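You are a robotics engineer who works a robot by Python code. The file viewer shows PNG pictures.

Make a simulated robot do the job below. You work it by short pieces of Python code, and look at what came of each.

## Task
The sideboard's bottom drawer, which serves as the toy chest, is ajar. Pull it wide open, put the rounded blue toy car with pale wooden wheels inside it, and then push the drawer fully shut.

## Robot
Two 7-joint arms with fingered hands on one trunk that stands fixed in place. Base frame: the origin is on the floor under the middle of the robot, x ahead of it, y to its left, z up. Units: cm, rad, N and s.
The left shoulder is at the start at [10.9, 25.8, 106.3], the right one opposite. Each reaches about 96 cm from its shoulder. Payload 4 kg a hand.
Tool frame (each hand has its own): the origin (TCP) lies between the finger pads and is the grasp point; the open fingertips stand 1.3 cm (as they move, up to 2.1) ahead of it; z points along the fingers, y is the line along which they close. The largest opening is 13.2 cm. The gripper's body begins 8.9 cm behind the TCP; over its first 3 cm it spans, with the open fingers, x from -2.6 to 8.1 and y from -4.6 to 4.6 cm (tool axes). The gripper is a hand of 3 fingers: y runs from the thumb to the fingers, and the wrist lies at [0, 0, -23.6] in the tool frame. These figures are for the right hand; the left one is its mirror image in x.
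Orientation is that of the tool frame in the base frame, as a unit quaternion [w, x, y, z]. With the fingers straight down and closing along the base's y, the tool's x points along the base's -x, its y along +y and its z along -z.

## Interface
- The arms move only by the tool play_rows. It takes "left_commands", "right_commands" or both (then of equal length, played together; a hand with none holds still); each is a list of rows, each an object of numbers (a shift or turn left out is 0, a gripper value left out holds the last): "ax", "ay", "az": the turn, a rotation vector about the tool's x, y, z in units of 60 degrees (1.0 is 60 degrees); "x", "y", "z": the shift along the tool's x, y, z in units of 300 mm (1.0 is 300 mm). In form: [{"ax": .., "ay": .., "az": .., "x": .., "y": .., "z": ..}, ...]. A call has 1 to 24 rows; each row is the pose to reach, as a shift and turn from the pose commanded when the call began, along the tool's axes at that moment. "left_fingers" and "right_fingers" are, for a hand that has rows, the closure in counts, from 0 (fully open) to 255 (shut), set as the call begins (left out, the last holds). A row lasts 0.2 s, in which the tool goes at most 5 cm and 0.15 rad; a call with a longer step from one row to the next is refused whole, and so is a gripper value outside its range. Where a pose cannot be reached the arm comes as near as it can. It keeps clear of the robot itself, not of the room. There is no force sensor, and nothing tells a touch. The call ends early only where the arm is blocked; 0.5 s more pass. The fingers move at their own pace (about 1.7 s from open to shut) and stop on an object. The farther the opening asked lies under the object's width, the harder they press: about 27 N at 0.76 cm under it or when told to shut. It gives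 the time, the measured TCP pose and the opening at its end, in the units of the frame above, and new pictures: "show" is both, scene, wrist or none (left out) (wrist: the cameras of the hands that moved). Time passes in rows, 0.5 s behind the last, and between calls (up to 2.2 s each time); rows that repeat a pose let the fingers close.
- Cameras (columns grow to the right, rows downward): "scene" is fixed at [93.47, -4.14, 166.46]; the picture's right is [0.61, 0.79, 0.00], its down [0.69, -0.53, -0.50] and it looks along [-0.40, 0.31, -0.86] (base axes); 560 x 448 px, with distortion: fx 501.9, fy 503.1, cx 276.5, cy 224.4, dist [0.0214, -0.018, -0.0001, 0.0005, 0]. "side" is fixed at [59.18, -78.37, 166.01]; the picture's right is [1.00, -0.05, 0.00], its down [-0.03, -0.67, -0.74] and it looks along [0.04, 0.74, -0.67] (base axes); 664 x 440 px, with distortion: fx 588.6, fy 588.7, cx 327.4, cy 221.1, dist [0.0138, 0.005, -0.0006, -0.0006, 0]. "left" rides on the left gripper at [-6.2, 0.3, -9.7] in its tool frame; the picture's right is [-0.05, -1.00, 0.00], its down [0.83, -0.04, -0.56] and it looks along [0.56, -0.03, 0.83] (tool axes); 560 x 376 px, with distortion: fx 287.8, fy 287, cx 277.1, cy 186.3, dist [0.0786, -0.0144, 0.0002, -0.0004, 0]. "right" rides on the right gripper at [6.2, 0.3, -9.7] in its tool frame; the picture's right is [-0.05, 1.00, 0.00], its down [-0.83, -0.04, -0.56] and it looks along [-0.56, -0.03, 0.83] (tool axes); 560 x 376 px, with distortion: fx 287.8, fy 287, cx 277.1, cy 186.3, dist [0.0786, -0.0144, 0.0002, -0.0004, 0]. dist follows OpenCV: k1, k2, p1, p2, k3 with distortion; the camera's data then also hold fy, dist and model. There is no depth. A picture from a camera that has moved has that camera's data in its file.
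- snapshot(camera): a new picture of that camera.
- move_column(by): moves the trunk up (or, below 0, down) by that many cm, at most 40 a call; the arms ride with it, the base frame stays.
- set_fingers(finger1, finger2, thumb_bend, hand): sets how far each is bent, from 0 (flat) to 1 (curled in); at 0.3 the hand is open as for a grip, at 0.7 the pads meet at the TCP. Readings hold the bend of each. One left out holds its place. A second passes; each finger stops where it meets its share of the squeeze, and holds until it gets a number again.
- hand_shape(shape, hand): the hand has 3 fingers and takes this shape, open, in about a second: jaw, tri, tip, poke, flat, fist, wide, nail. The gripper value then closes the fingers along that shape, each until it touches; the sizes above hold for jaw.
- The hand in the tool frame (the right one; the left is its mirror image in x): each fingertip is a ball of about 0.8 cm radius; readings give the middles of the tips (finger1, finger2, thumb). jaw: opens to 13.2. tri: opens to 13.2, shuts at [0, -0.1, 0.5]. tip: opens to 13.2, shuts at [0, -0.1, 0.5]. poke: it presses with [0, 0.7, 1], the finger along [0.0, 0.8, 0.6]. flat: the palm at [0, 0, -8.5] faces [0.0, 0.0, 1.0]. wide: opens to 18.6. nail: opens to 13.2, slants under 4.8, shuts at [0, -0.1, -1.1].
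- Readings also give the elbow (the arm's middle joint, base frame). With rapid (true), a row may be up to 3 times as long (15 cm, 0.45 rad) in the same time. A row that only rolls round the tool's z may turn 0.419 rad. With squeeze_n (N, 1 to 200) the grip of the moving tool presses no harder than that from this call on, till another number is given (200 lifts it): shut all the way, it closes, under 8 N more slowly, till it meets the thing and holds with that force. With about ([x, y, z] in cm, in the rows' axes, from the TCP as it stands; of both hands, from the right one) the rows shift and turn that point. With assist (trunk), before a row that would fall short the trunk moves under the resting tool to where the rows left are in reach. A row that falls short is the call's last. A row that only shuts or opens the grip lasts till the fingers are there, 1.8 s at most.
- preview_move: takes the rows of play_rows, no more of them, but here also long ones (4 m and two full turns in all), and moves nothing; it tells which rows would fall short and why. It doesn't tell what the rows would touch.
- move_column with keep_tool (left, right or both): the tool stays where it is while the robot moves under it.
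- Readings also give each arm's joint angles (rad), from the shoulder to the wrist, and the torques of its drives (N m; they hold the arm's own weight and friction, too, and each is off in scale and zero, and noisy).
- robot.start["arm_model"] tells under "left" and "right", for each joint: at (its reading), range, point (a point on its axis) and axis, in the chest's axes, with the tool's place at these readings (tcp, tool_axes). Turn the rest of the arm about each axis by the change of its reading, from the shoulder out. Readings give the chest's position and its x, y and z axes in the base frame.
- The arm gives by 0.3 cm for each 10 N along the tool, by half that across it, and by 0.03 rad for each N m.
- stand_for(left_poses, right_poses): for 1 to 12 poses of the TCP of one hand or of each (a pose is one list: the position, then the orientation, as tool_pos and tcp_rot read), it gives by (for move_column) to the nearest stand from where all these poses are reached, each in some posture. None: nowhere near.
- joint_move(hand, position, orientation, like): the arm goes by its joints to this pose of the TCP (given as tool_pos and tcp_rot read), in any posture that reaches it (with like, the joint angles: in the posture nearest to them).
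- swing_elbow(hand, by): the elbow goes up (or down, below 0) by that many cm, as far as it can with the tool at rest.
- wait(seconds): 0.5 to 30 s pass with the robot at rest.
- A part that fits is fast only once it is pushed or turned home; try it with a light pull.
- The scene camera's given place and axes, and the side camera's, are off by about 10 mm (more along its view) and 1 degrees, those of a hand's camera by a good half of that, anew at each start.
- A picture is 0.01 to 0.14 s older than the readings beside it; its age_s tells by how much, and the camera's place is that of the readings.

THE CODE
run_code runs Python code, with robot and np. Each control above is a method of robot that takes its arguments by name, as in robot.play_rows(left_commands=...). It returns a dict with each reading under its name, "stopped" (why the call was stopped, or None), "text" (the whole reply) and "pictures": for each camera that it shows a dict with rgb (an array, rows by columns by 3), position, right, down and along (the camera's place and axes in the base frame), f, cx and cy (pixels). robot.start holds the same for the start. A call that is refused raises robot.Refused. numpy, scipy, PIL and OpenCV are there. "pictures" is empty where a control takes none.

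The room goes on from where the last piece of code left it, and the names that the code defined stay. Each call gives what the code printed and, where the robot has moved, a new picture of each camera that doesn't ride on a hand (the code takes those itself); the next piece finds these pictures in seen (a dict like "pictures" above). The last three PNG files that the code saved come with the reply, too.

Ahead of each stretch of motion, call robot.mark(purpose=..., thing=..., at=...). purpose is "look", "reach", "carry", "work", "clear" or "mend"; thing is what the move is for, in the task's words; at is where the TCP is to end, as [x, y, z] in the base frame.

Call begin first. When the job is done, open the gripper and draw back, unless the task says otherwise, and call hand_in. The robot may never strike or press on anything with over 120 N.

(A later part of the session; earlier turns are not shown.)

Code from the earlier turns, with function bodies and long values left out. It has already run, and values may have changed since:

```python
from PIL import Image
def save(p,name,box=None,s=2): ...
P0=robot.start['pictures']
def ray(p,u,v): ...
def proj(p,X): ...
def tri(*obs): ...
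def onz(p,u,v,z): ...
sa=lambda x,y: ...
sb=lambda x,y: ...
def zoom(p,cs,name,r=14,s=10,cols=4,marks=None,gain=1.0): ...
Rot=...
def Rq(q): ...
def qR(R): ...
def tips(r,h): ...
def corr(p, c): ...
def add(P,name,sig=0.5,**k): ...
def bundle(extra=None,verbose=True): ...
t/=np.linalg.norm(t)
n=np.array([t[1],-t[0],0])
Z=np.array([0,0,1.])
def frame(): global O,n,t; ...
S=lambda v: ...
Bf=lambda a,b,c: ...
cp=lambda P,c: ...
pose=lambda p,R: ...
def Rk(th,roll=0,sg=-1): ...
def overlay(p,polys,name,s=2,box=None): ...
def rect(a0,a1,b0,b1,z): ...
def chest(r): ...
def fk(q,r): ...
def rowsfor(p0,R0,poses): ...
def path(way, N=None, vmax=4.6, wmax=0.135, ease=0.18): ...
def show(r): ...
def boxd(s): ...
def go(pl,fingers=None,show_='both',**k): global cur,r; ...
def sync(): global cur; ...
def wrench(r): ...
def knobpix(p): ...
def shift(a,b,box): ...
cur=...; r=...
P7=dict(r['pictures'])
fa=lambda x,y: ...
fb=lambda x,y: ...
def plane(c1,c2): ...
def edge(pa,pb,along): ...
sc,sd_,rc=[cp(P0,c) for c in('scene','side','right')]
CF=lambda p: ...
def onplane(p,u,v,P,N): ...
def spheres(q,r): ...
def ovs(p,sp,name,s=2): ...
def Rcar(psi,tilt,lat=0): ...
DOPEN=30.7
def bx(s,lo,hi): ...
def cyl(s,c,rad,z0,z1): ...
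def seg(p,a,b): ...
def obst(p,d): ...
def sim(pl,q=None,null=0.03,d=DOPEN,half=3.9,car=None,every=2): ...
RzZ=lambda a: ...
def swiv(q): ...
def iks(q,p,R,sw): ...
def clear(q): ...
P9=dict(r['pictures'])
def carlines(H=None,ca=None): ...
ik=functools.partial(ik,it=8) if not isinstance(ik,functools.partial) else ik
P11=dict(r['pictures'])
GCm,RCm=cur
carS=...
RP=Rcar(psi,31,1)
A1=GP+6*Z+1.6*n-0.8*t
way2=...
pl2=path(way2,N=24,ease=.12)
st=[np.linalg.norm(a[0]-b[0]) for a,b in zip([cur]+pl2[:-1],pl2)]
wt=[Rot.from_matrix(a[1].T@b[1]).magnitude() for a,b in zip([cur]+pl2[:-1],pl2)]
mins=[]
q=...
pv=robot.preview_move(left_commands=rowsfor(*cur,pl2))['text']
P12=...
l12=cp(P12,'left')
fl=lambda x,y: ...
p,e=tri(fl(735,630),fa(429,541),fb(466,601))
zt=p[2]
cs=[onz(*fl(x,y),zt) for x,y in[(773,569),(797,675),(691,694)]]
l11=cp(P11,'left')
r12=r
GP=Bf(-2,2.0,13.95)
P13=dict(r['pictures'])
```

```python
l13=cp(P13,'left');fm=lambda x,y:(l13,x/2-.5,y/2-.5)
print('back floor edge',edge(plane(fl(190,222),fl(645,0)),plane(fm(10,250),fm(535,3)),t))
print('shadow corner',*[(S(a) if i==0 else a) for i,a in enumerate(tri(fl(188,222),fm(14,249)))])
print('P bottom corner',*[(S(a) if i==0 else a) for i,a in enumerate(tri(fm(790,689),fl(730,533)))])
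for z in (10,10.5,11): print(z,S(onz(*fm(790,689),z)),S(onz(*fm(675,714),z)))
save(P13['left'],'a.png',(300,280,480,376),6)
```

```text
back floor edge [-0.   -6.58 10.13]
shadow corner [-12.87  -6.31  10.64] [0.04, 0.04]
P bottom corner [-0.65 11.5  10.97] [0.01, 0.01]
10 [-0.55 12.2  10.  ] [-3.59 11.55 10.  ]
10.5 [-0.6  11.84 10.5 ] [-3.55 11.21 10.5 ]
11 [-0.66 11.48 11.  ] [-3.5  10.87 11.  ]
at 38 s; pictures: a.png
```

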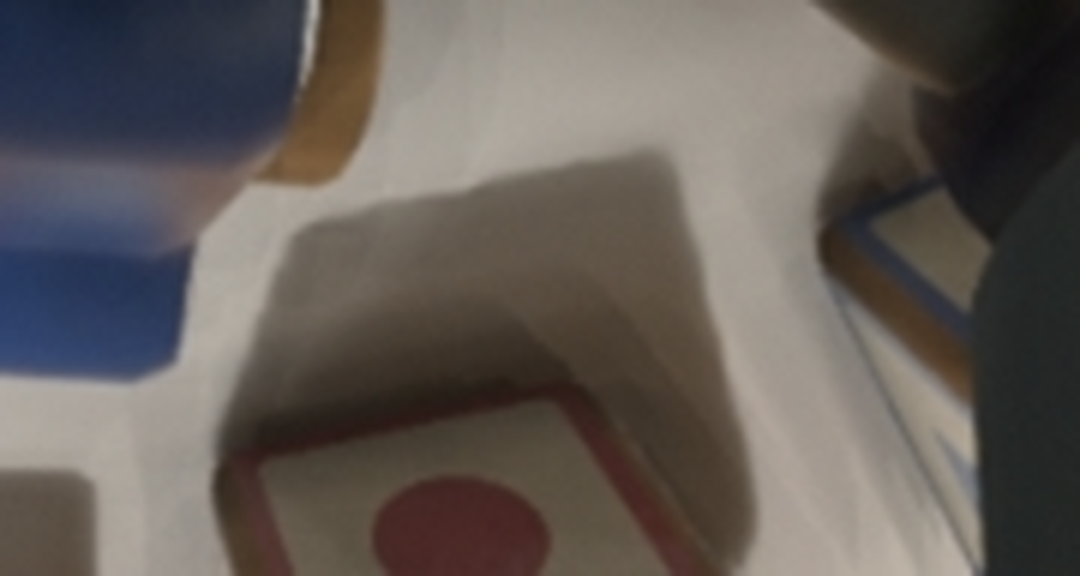

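```python
RS=Rk(48,14)
tipsS=np.array([[-1.2,.8,.5],[1.2,.8,.5],[0,-.9,.4]])
lead=-(tipsS@RS.T@n).min()+0.85;print('tip lead',lead)
PUSH=lambda d:Bf(6.5,d-2.45+lead,22.5)
B1=GP-9*RP[:,2]+1.5*Z
wa=[cur,(GP-4*RP[:,2]+.3*Z,RP),(B1,RP)]
wb=[(B1,RP),(Bf(1,16,32),Rcar(68,34,0)),(Bf(5.5,27,37),RzZ(-8)@Rk(54,12)),(Bf(6.5,33.2,31),RS),(PUSH(DOPEN+1.3),RS)]
pa=path(wa,N=5,ease=.3);pb=path(wb,ease=.15);pc=path([wb[-1],(PUSH(0),RS)],N=8)
qq=sim(pa,null=.02,half=4.1);qq=sim(pb,qq,null=.02,half=1.0,every=1)
for p,R in pc: qq=sim([(p,R)],qq,null=.02,half=.8,d=S(p)[1]+2.45-lead)
pv=robot.preview_move(left_commands=rowsfor(*cur,pa[1::3]+pb+pc[1::2]))['text'];print(pv)
robot.mark(purpose='clear',thing='the blue toy car',at=[float(a) for a in B1])
go([cur],fingers=125,show_='wrist');P14=dict(r['pictures']);save(P14['left'],'a.png')
print('car shift',shift(P13['left'],P14['left'],(250,45,345,340)))
assert r['left_opening']>6
go(pa,show_='wrist');P15=dict(r['pictures']);save(P15['left'],'b.png')
```

```text
tip lead 2.0763390937523023
0 [-2.  2. 15.] (4.1, 'cam', 'cab') (3.5, 'finger', 'blocks') q [ 1.48  0.36 -2.22  0.86 -2.68  0.52  0.43] e 0.00
2 [-3.  5. 20.] (4.4, 'fore', 'knob') (5.3, 'finger', 'blocks') q [ 1.59  0.51 -2.21  1.22 -2.76  0.69  0.47] e 0.00
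4 [-4.  6. 23.] (3.5, 'fore', 'knob') (6.3, 'finger', 'cab') q [ 1.65  0.6  -2.2   1.4  -2.77  0.79  0.47] e 0.00
0 [-4.  7. 24.] (3.7, 'elbow', 'top') (7.6, 'finger', 'cab') q [ 1.66  0.6  -2.18  1.44 -2.77  0.83  0.46] e 0.00
1 [-2.  9. 27.] (3.5, 'elbow', 'top') (9.6, 'finger', 'cab') q [ 1.68  0.6  -2.15  1.54 -2.75  0.95  0.46] e 0.00
2 [-1. 12. 29.] (3.5, 'elbow', 'top') (8.4, 'finger', 'front') q [ 1.69  0.58 -2.11  1.64 -2.74  1.08  0.5 ] e 0.00
3 [ 1. 16. 32.] (3.9, 'elbow', 'top') (6.9, 'finger', 'front') q [ 1.69  0.55 -2.07  1.71 -2.74  1.21  0.55] e 0.00
4 [ 2. 19. 34.] (4.5, 'elbow', 'top') (6.0, 'finger', 'front') q [ 1.67  0.51 -2.02  1.77 -2.75  1.32  0.64] e 0.00
5 [ 4. 23. 36.] (5.5, 'elbow', 'top') (4.2, 'finger', 'front') q [ 1.63  0.46 -1.96  1.81 -2.77  1.43  0.75] e 0.00
6 [ 5. 27. 37.] (7.1, 'elbow', 'knob') (4.2, 'finger', 'front') q [ 1.57  0.38 -1.91  1.81 -2.81  1.54  0.88] e 0.00
7 [ 6. 31. 35.] (11.0, 'palm', 'front') (3.5, 'finger', 'front') q [ 1.55  0.2  -1.98  1.69 -2.79  1.63  1.07] e 0.00
8 [ 6. 33. 32.] (10.4, 'palm', 'front') (3.0, 'finger', 'front') q [ 1.44  0.08 -1.99  1.51 -2.85  1.68  1.13] e 0.00
9 [ 7. 33. 27.] (8.3, 'palm', 'front') (2.8, 'finger', 'front') q [ 1.4   0.01 -2.05  1.35 -2.85  1.58  1.16] e 0.00
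10 [ 7. 32. 24.] (5.6, 'cam', 'front') (1.9, 'finger', 'front') q [ 1.36 -0.03 -2.09  1.2  -2.85  1.48  1.18] e 0.00
11 [ 6. 32. 22.] (4.4, 'cam', 'front') (1.4, 'finger', 'front') q [ 1.33 -0.03 -2.09  1.15 -2.87  1.45  1.17] e 0.00
0 [ 6. 30. 22.] (3.3, 'cam', 'front') (0.0, 'finger', 'front') q [ 1.35 -0.   -2.08  1.16 -2.87  1.43  1.16] e 0.00
0 [ 6. 25. 22.] (3.3, 'cam', 'front') (0.0, 'finger', 'front') q [ 1.39  0.07 -2.07  1.18 -2.87  1.36  1.14] e 0.00
0 [ 6. 20. 22.] (3.3, 'cam', 'front') (0.0, 'finger', 'front') q [ 1.43  0.14 -2.07  1.17 -2.86  1.29  1.1 ] e 0.00
0 [ 7. 16. 22.] (3.3, 'cam', 'front') (0.0, 'finger', 'front') q [ 1.46  0.19 -2.06  1.15 -2.86  1.21  1.06] e 0.00
0 [ 6. 11. 22.] (3.3, 'cam', 'front') (0.0, 'finger', 'front') q [ 1.48  0.24 -2.04  1.1  -2.85  1.12  1.02] e 0.00
0 [ 6.  6. 22.] (3.3, 'cam', 'front') (0.0, 'finger', 'front') q [ 1.49  0.28 -2.03  1.03 -2.84  1.02  0.96] e 0.00
0 [ 7.  2. 22.] (3.3, 'cam', 'front') (0.0, 'finger', 'front') q [ 1.5   0.29 -2.    0.93 -2.81  0.91  0.9 ] e 0.00
0 [ 7. -0. 22.] (2.2, 'cam', 'cab') (0.0, 'finger', 'cab') q [ 1.5   0.3  -1.99  0.88 -2.81  0.86  0.86] e 0.00
every row is in reach
left fingertips at the last pose, as now bent (base frame): [[72.9, 28.8, 22.4], [71.9, 27.3, 20.9], [75.6, 24.6, 23.0]]
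stopped None t 39.7
TCP [66.1  30.62 13.97] S [-1.93  1.71 13.97] open 6.69 bend [0.5, 0.5, 0.5]
q [1.466, 0.339, -2.238, 0.808, -2.644, 0.483, 0.405] 
tau [16.7, 4.01, 3.25, 1.56, -0.11, 0.24, -0.18] 
elbow [42.69, 34.58, 69.96] [-21.27  15.49  69.96] chest [14.79, 0.1, 92.73] [0.8561, -0.0004, -0.5168] [-0.1, 46.1]
tips [[-1.17, 4.08, 0.44], [1.21, 4.18, 0.52], [0.0, -4.33, 0.4]]
err [0.26 0.16 0.02] [-0.03  0.36  0.07]
car shift [ 1.82 -2.06]
stopped None t 41.9
TCP [61.68 29.14 23.28] S [-4.01  5.88 23.28] open 6.69 bend [0.5, 0.5, 0.5]
q [1.695, 0.578, -2.257, 1.419, -2.752, 0.785, 0.504] 
tau [14.68, 3.61, 5.1, 3.51, 0.19, 0.2, -0.31] 
elbow [44.11, 42.27, 77.24] [-25.71   9.05  77.24] chest [14.82, 0.12, 92.66] [0.8555, -0.0005, -0.5179] [-0.1, 46.1]
tips [[-1.17, 4.08, 0.44], [1.21, 4.18, 0.52], [0.0, -4.33, 0.4]]
err [0.23 0.16 0.12] [-0.03  0.36  0.07]
at 42 s; pictures: scene, side, a.png, b.png
```

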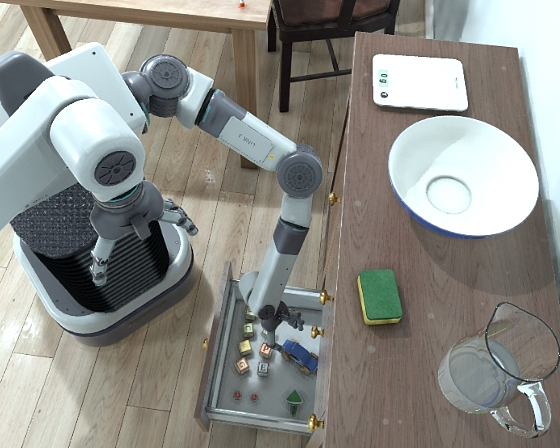

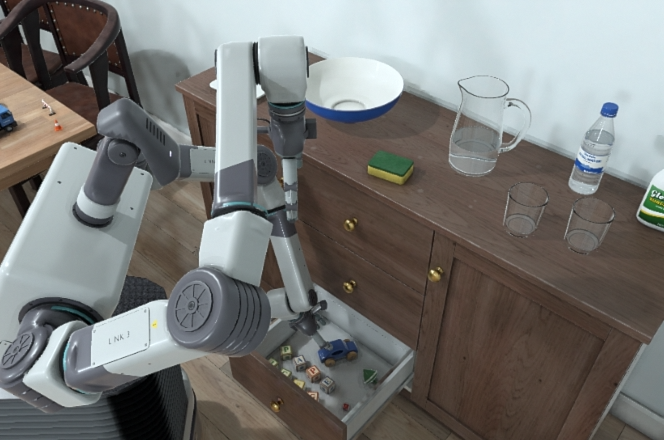

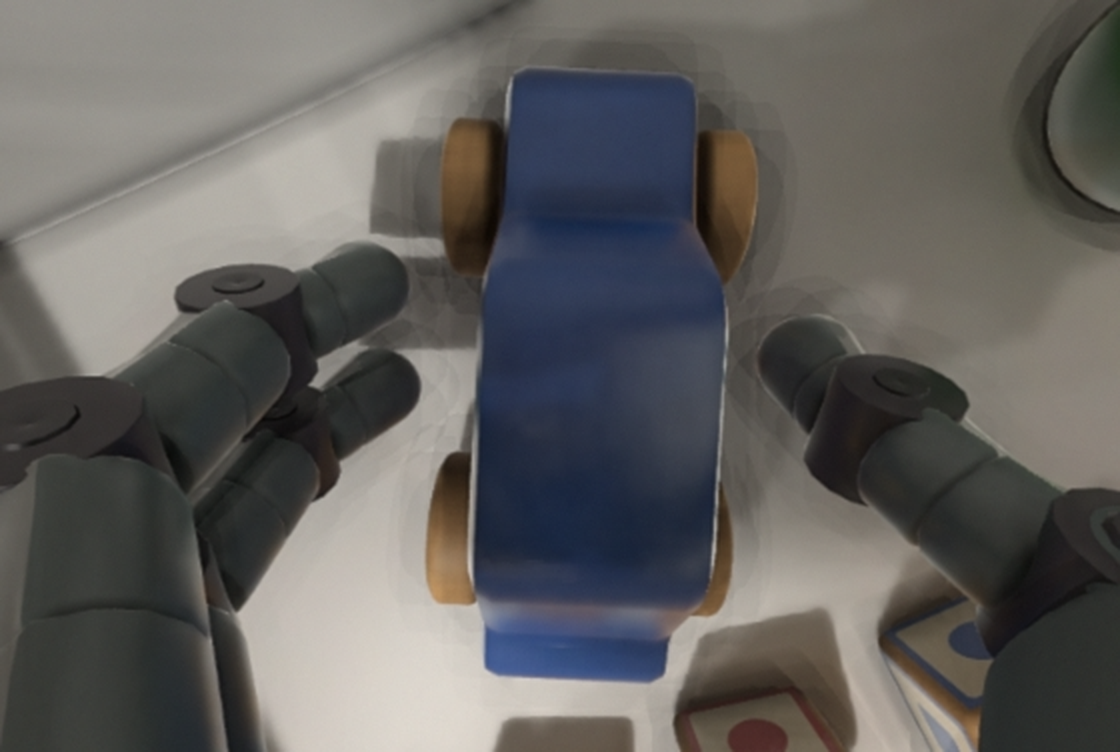

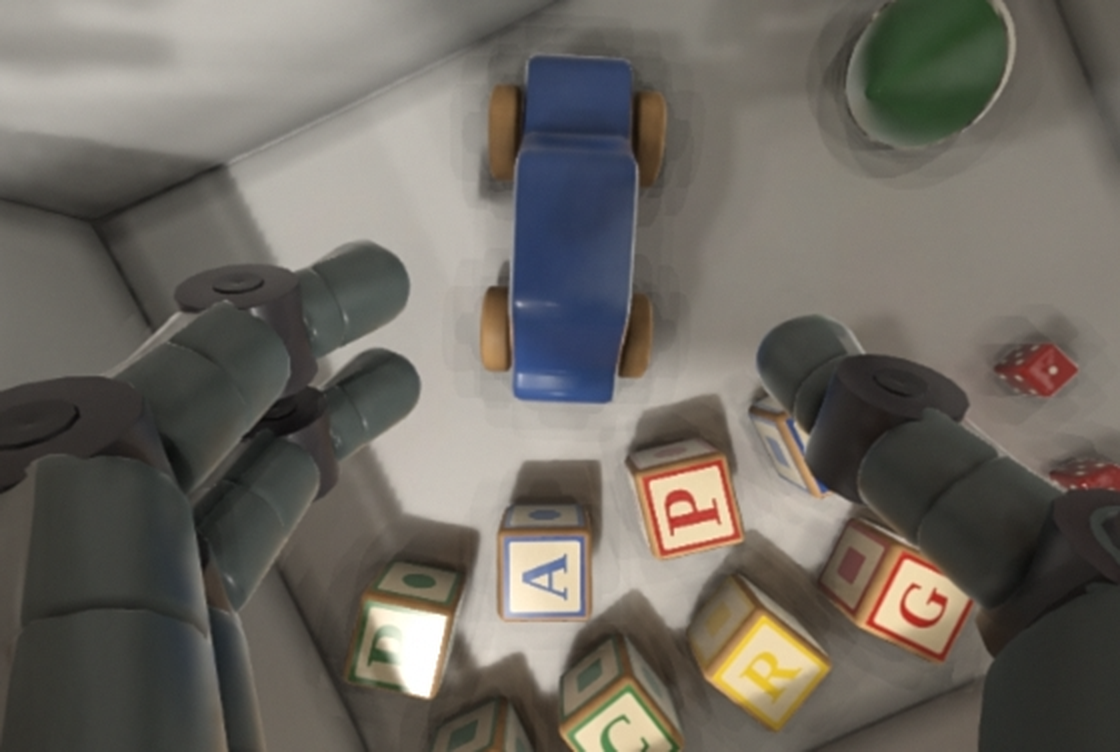

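```python
sync();wb[0]=cur
pb=path(wb,ease=.15)
robot.mark(purpose='reach',thing="the bottom drawer's front",at=[float(a) for a in PUSH(DOPEN)])
go(pb,fingers=255,show_='both');P16=dict(r['pictures']);save(P16['left'],'a.png');r16=r
assert not r['stopped'] and np.linalg.norm(np.array(r['left_tool_pos'])-cur[0])<.7
sync()
robot.mark(purpose='work',thing='push the bottom drawer fully shut',at=[float(a) for a in PUSH(0)])
pc=path([cur,(PUSH(1.0),RS)],N=24,ease=.3)
go(pc,show_='both');P17=dict(r['pictures']);save(P17['left'],'b.png')
P17['side']=robot.snapshot(camera='side')['pictures']['side'];save(P17['side'],'c.png',(270,250,450,420),6)
```

```text
stopped None t 44.7
TCP [50.86  3.33 22.46] S [ 6.63 31.77 22.46] open 0.0 bend [0.7, 0.71, 0.7]
q [1.389, -0.094, -2.197, 1.129, -2.765, 1.433, 1.246] 
tau [12.42, -3.78, 4.69, 5.09, 0.27, 0.64, -0.17] 
elbow [41.86, 20.32, 67.65] [-11.76  26.14  67.65] chest [14.83, 0.05, 92.78] [0.8561, 0.0001, -0.5169] [-0.1, 46.1]
tips [[-1.19, 0.7, 0.49], [1.2, 0.47, 0.67], [0.03, -0.6, 0.39]]
err [-0.01 -0.19 -0.04] [-0.01 -0.24  0.05]
stopped None t 49.8
TCP [72.43 25.03 22.38] S [ 6.5   1.17 22.38] open 0.0 bend [0.73, 0.73, 0.72]
q [1.587, 0.246, -2.194, 0.935, -2.704, 0.885, 1.0] 
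tau [22.35, 7.58, 3.63, -2.81, -1.66, 1.43, -0.29] 
elbow [45.8, 31.58, 72.71] [-16.95  15.4   72.71] chest [14.8, -0.02, 92.82] [0.8554, -0.0002, -0.518] [-0.1, 46.1]
tips [[-1.24, 0.07, 0.2], [1.25, 0.09, 0.44], [-0.04, 0.05, 0.17]]
err [-0.39 -0.38 -0.12] [-0.25  0.05 -0.03]
at 50 s; pictures: scene, side, a.png, b.png, c.png
```

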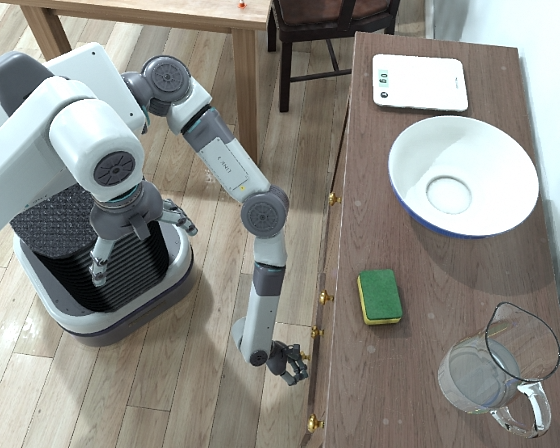

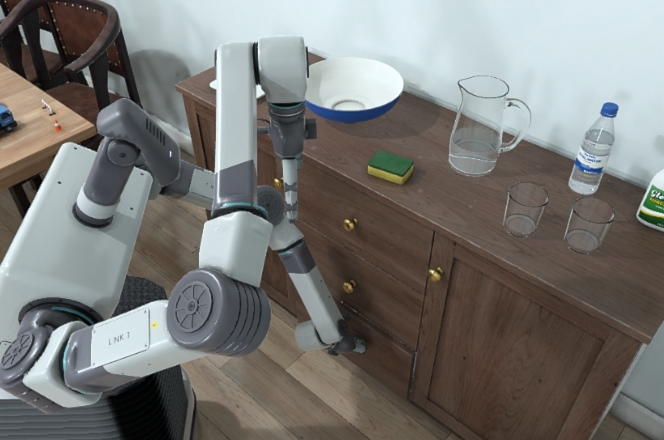

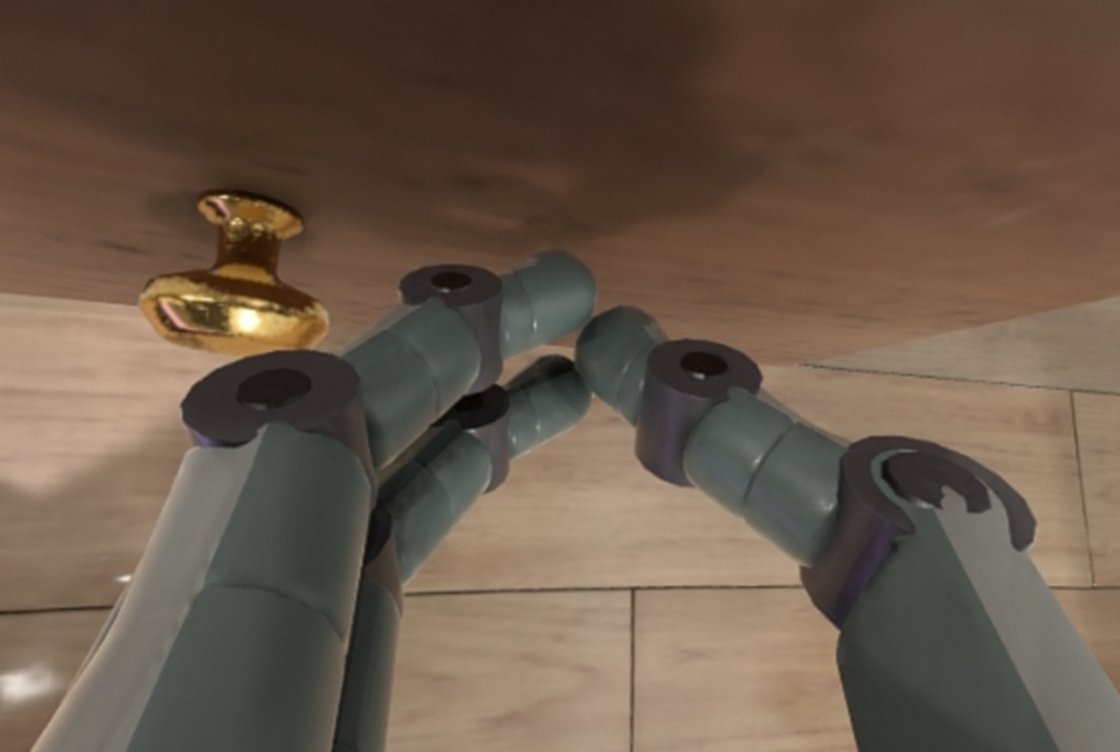

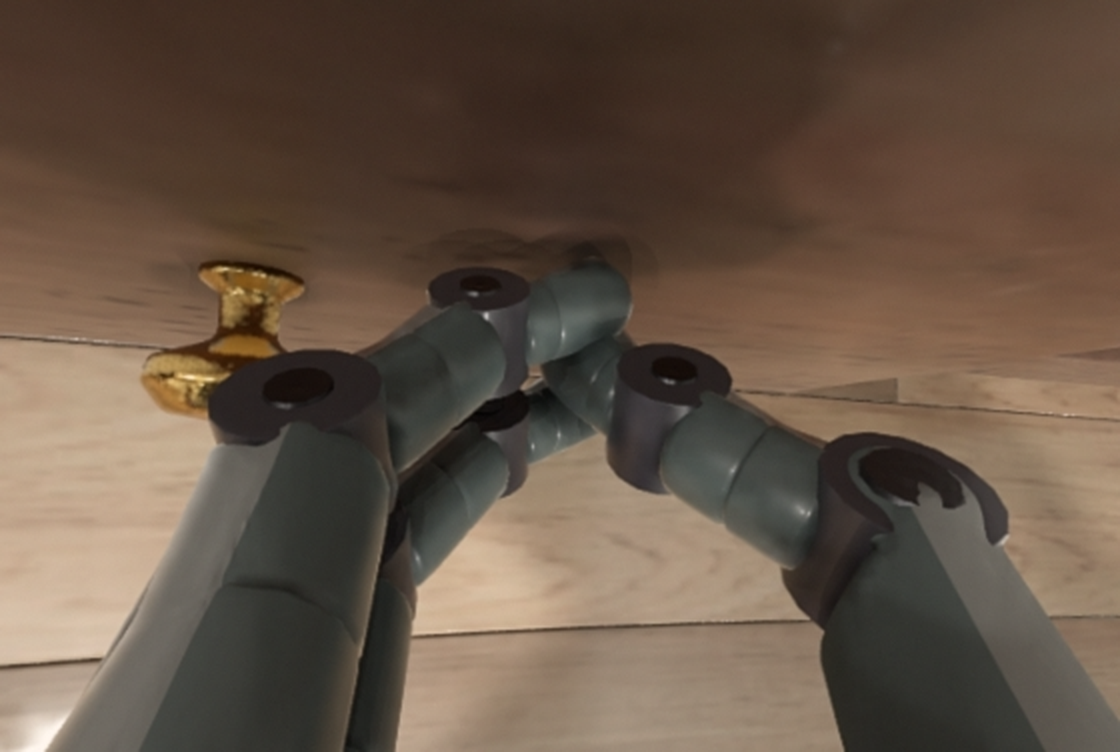

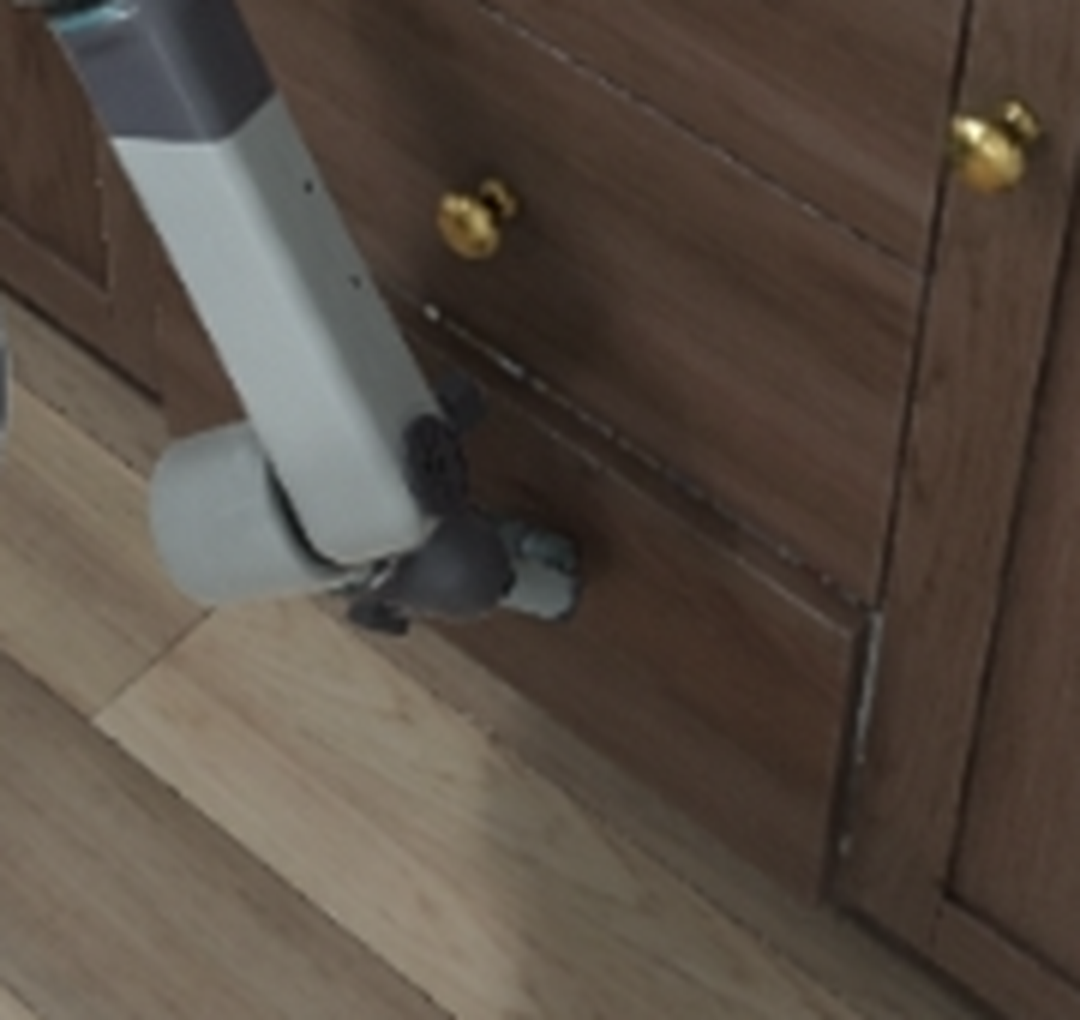

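```python
l17=cp(P17,'left')
print('knob base',S(onz(l17,252/2-.5,279/2-.5,19.18)),' at open:',S(onz(cp(P16,'left'),250/2-.5,213/2-.5,19.18)))
print('corner',S(onz(cp(P17,'side'),270+850/6-.5,250+630/6-.5,30.69)))
r17=r;lagA=(np.array(r['left_tool_pos'])-cur[0])@n
go(path([cur,(cur[0]-2.4*n,RS)],N=4,ease=.3),show_='both');P18=dict(r['pictures'])
print('moved',(np.array(r17['left_tool_pos'])-r['left_tool_pos'])@n,'lag',lagA,(np.array(r['left_tool_pos'])-cur[0])@n)
P18['side']=robot.snapshot(camera='side')['pictures']['side'];save(P18['side'],'c.png',(270,250,450,420),6);save(P18['left'],'a.png');save(P18['scene'],'b.png',(260,260,360,448),6)
```

```text
knob base [-0.02 -0.54 19.18]  at open: [-0.15 28.4  19.18]
corner [22.29 -1.06 30.69]
stopped None t 51.3
TCP [73.57 26.39 22.31] S [ 6.34 -0.6  22.31] open 0.0 bend [0.74, 0.73, 0.72]
q [1.581, 0.253, -2.185, 0.885, -2.684, 0.831, 0.96] 
tau [28.99, 11.74, 3.67, -8.93, -3.47, 2.02, -0.31] 
elbow [45.93, 31.8, 72.5] [-17.01  15.15  72.5 ] chest [14.84, -0.02, 92.78] [0.8556, -0.0001, -0.5177] [-0.1, 46.1]
tips [[-1.2, -0.08, 0.09], [1.25, 0.09, 0.44], [-0.03, 0.06, 0.1]]
err [-0.95 -0.72 -0.19] [-0.49  0.48 -0.24]
moved 1.767560687442691 lag 0.5459798571938244 1.1784191697511301
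at 51 s; pictures: scene, side, c.png, a.png, b.png
```

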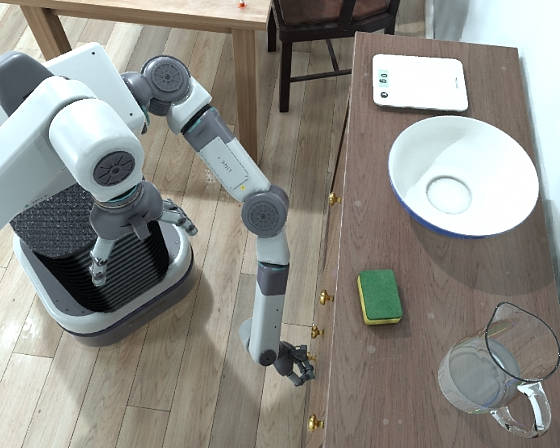

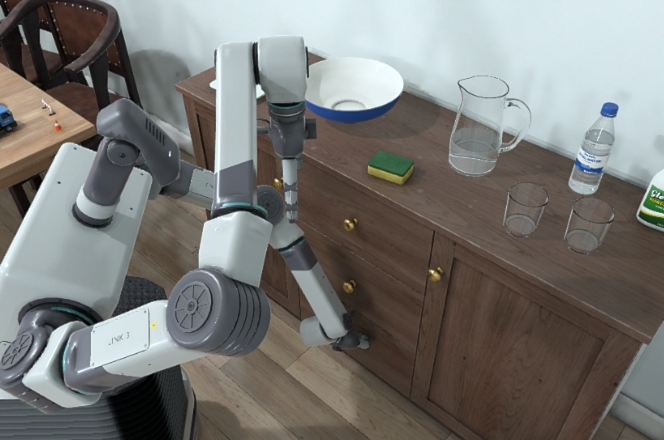

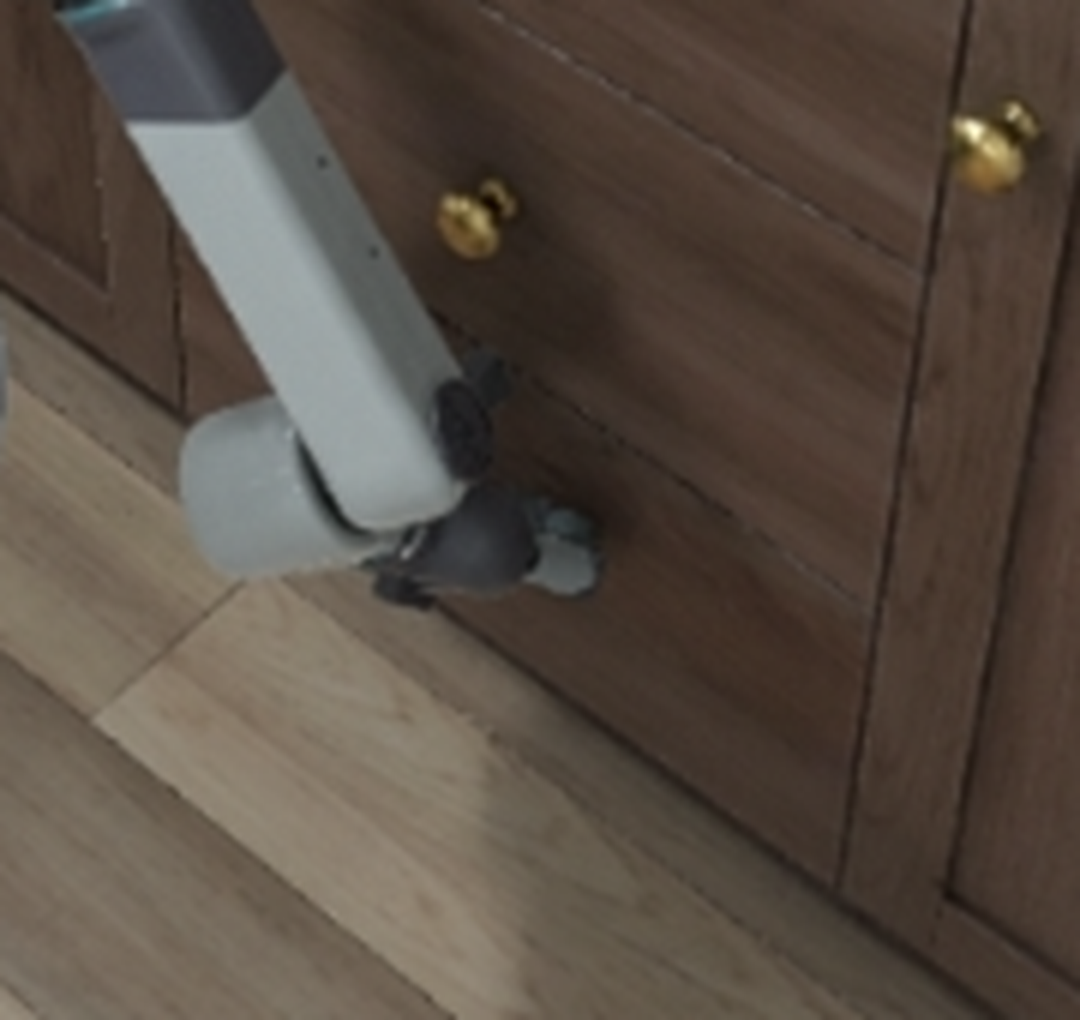

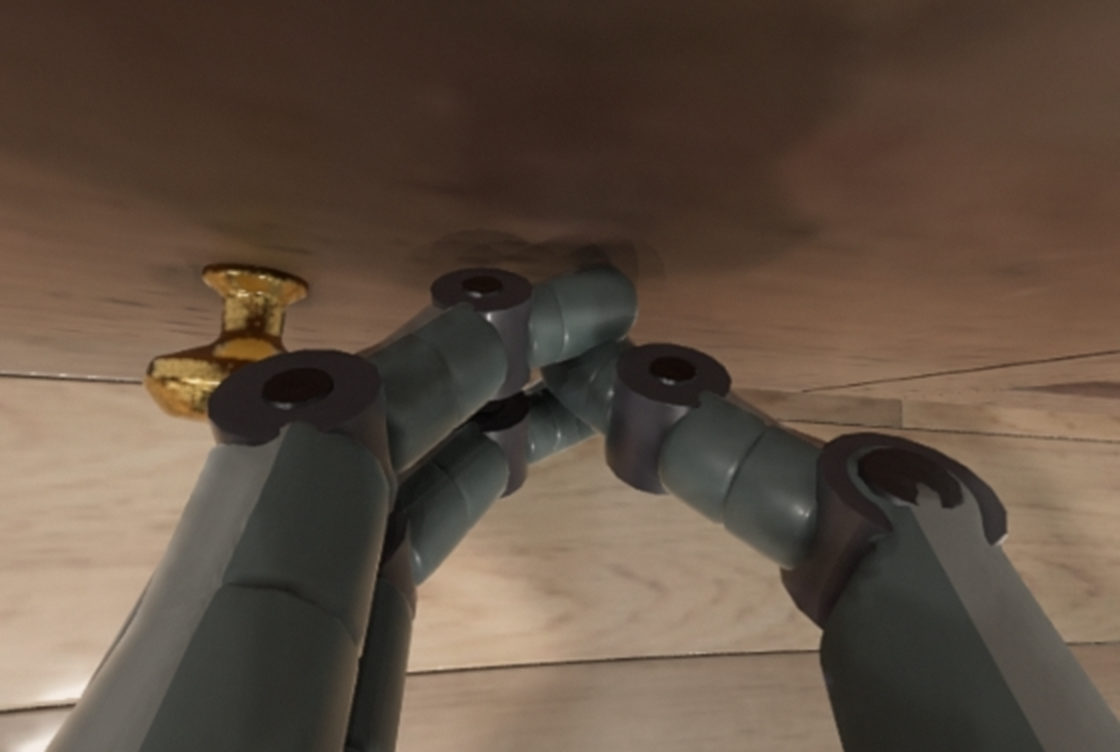

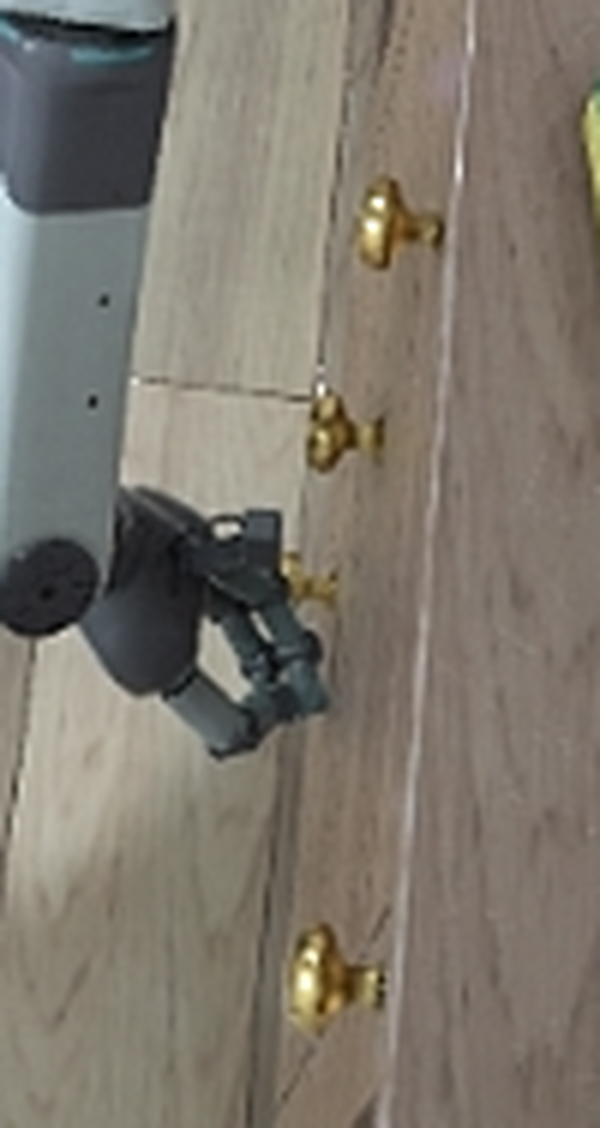

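```python
E1=Bf(6.5,5.5,24);E2=Bf(8,19,33)
robot.mark(purpose='clear',thing='the bottom drawer',at=[float(a) for a in E2])
pe=path([cur,(E1,RS),(E2,RS)],N=9,ease=.2)
k=next(i for i,(p,R) in enumerate(pe) if S(p)[1]>4.5)+1
sim(pe,null=.02,d=0,half=7.4,every=4)
go(pe[:k],show_='none');go(pe[k:],fingers=0,show_='both');PF=dict(r['pictures'])
PF['side']=robot.snapshot(camera='side')['pictures']['side']
save(PF['side'],'a.png',(240,130,500,430),4);save(PF['scene'],'b.png',(240,170,460,448),4)
for c in('scene','side'): print(c,'expected shut knob px',proj(cp(PF,c),Bf(0,0,19.18)))
z1=proj(cp(PF,'scene'),Bf(0,0,19.18))[0];z2=proj(cp(PF,'side'),Bf(0,0,19.18))[0]
zoom(PF['scene'],[tuple(z1)],'c.png',gain=1.2);i1=Image.open('c.png').copy();zoom(PF['side'],[tuple(z2)],'c.png',gain=1.6);i2=Image.open('c.png').copy()
df=np.clip(np.abs(P0['scene']['rgb'].astype(int)-PF['scene']['rgb']).max(2)*3,0,255).astype(np.uint8)
o=Image.new('RGB',(840,560));o.paste(i1,(0,0));o.paste(i2,(0,280));o.paste(Image.fromarray(df),(280,50));o.save('c.png')
```

```text
0 [ 6. -1. 23.] (1.9, 'cam', 'cab') (-0.3, 'finger', 'cab') q [ 1.57  0.24 -2.17  0.85 -2.69  0.83  0.95] e 0.00
4 [ 7. 11. 26.] (9.7, 'elbow', 'knob') (11.5, 'finger', 'cab') q [ 1.62  0.26 -2.15  1.25 -2.74  1.17  1.07] e 0.00
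8 [ 8. 19. 33.] (9.3, 'elbow', 'top') (18.4, 'finger', 'knob') q [ 1.68  0.24 -2.09  1.5  -2.71  1.43  1.09] e 0.00
stopped None t 52.3
TCP [69.67 22.39 23.68] S [ 6.42  4.99 23.68] open 0.0 bend [0.73, 0.73, 0.71]
q [1.621, 0.244, -2.222, 1.08, -2.709, 1.0, 1.065] 
tau [17.02, 1.01, 5.06, 2.55, 0.06, 0.43, -0.28] 
elbow [46.64, 31.53, 73.51] [-16.32  14.84  73.51] chest [14.82, -0.03, 92.83] [0.8556, -0.0001, -0.5176] [-0.1, 46.1]
tips [[-1.22, 0.05, 0.27], [1.25, 0.09, 0.44], [-0.06, -0.01, 0.05]]
err [ 0.07  0.19 -0.22] [-0.02  0.   -0.18]
stopped None t 54.0
TCP [60.83 11.35 32.92] S [ 7.99 19.05 32.92] open 13.16 bend [0.3, 0.3, 0.3]
q [1.747, 0.187, -2.18, 1.508, -2.634, 1.407, 1.161] 
tau [15.2, 0.01, 6.5, 4.99, 0.19, 0.66, -0.27] 
elbow [48.54, 29.71, 77.63] [-13.69  14.78  77.63] chest [14.82, -0.07, 92.8] [0.8554, 0.0, -0.5179] [-0.1, 46.1]
tips [[-1.25, 7.37, 0.63], [1.26, 7.38, 0.47], [0.08, -7.53, 0.44]]
err [-0.04 -0.02 -0.08] [-0.01  0.14 -0.04]
scene expected shut knob px [[306.96 357.01]]
side expected shut knob px [[346.94 338.35]]
at 54 s; pictures: scene, side, a.png, b.png, c.png
```

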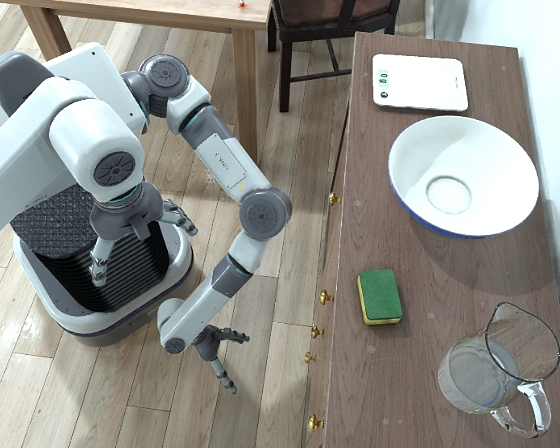

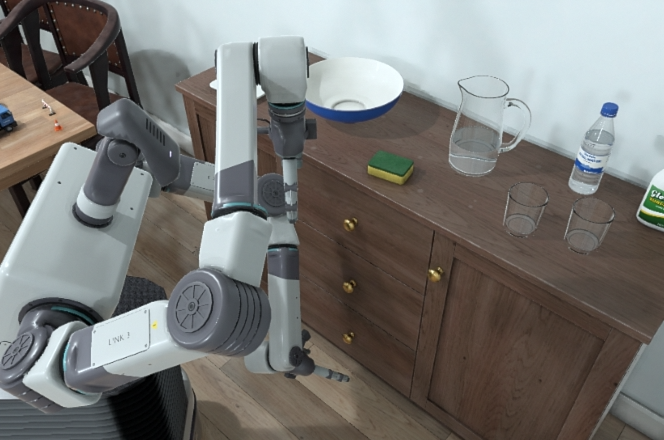

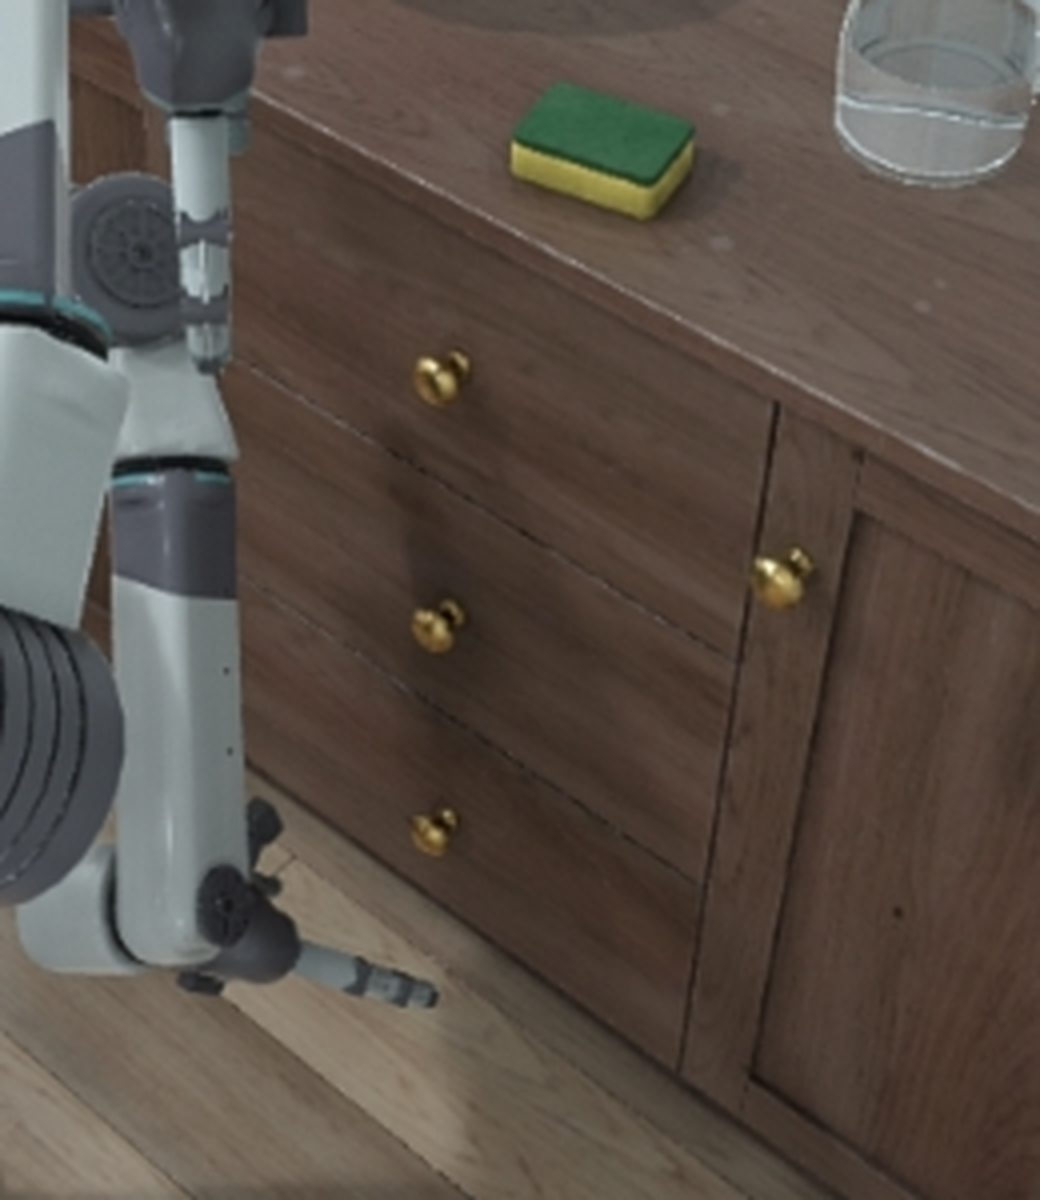

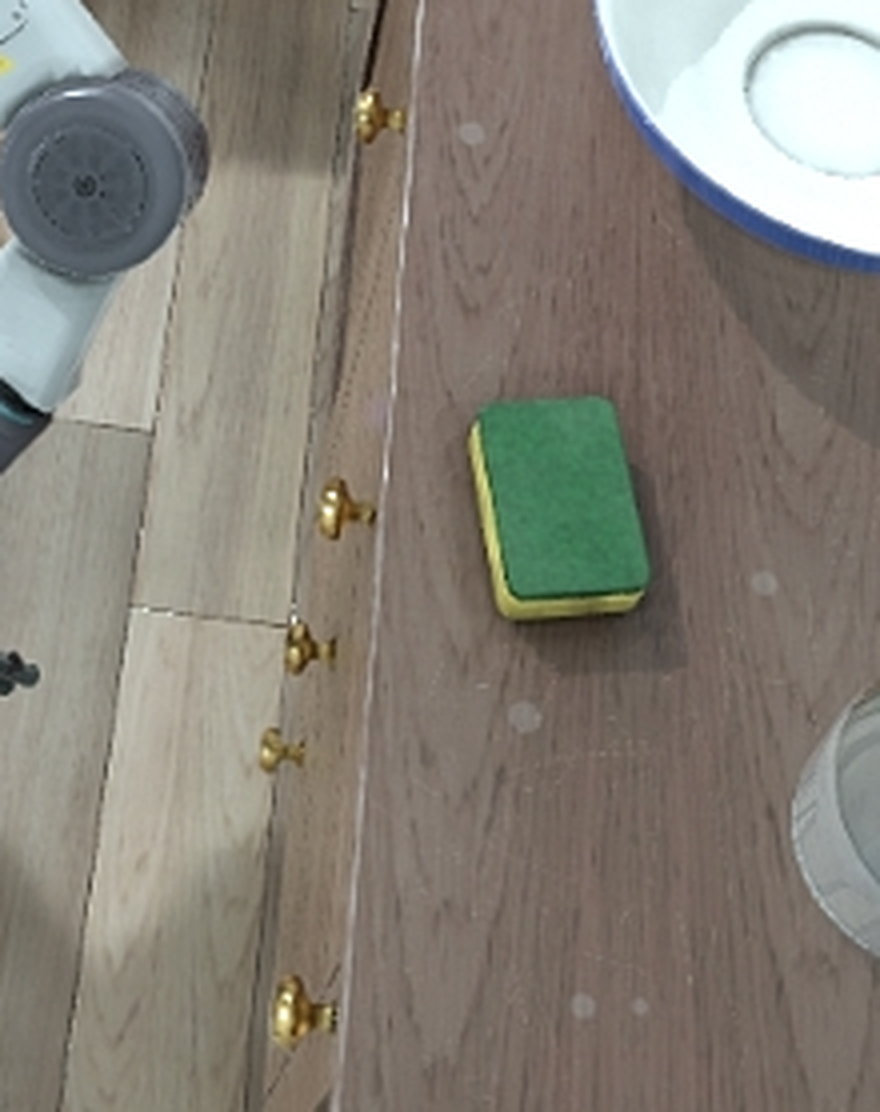

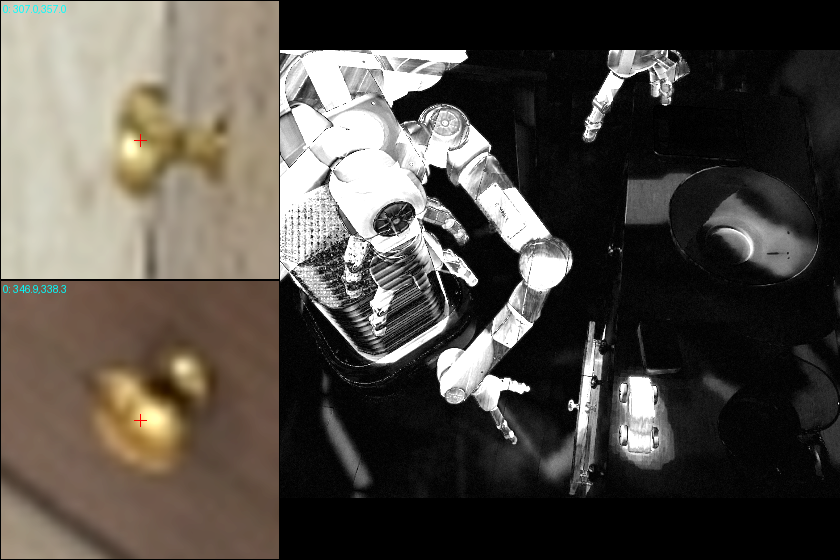

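Request:
hand_in()

```text
Handed in.
```

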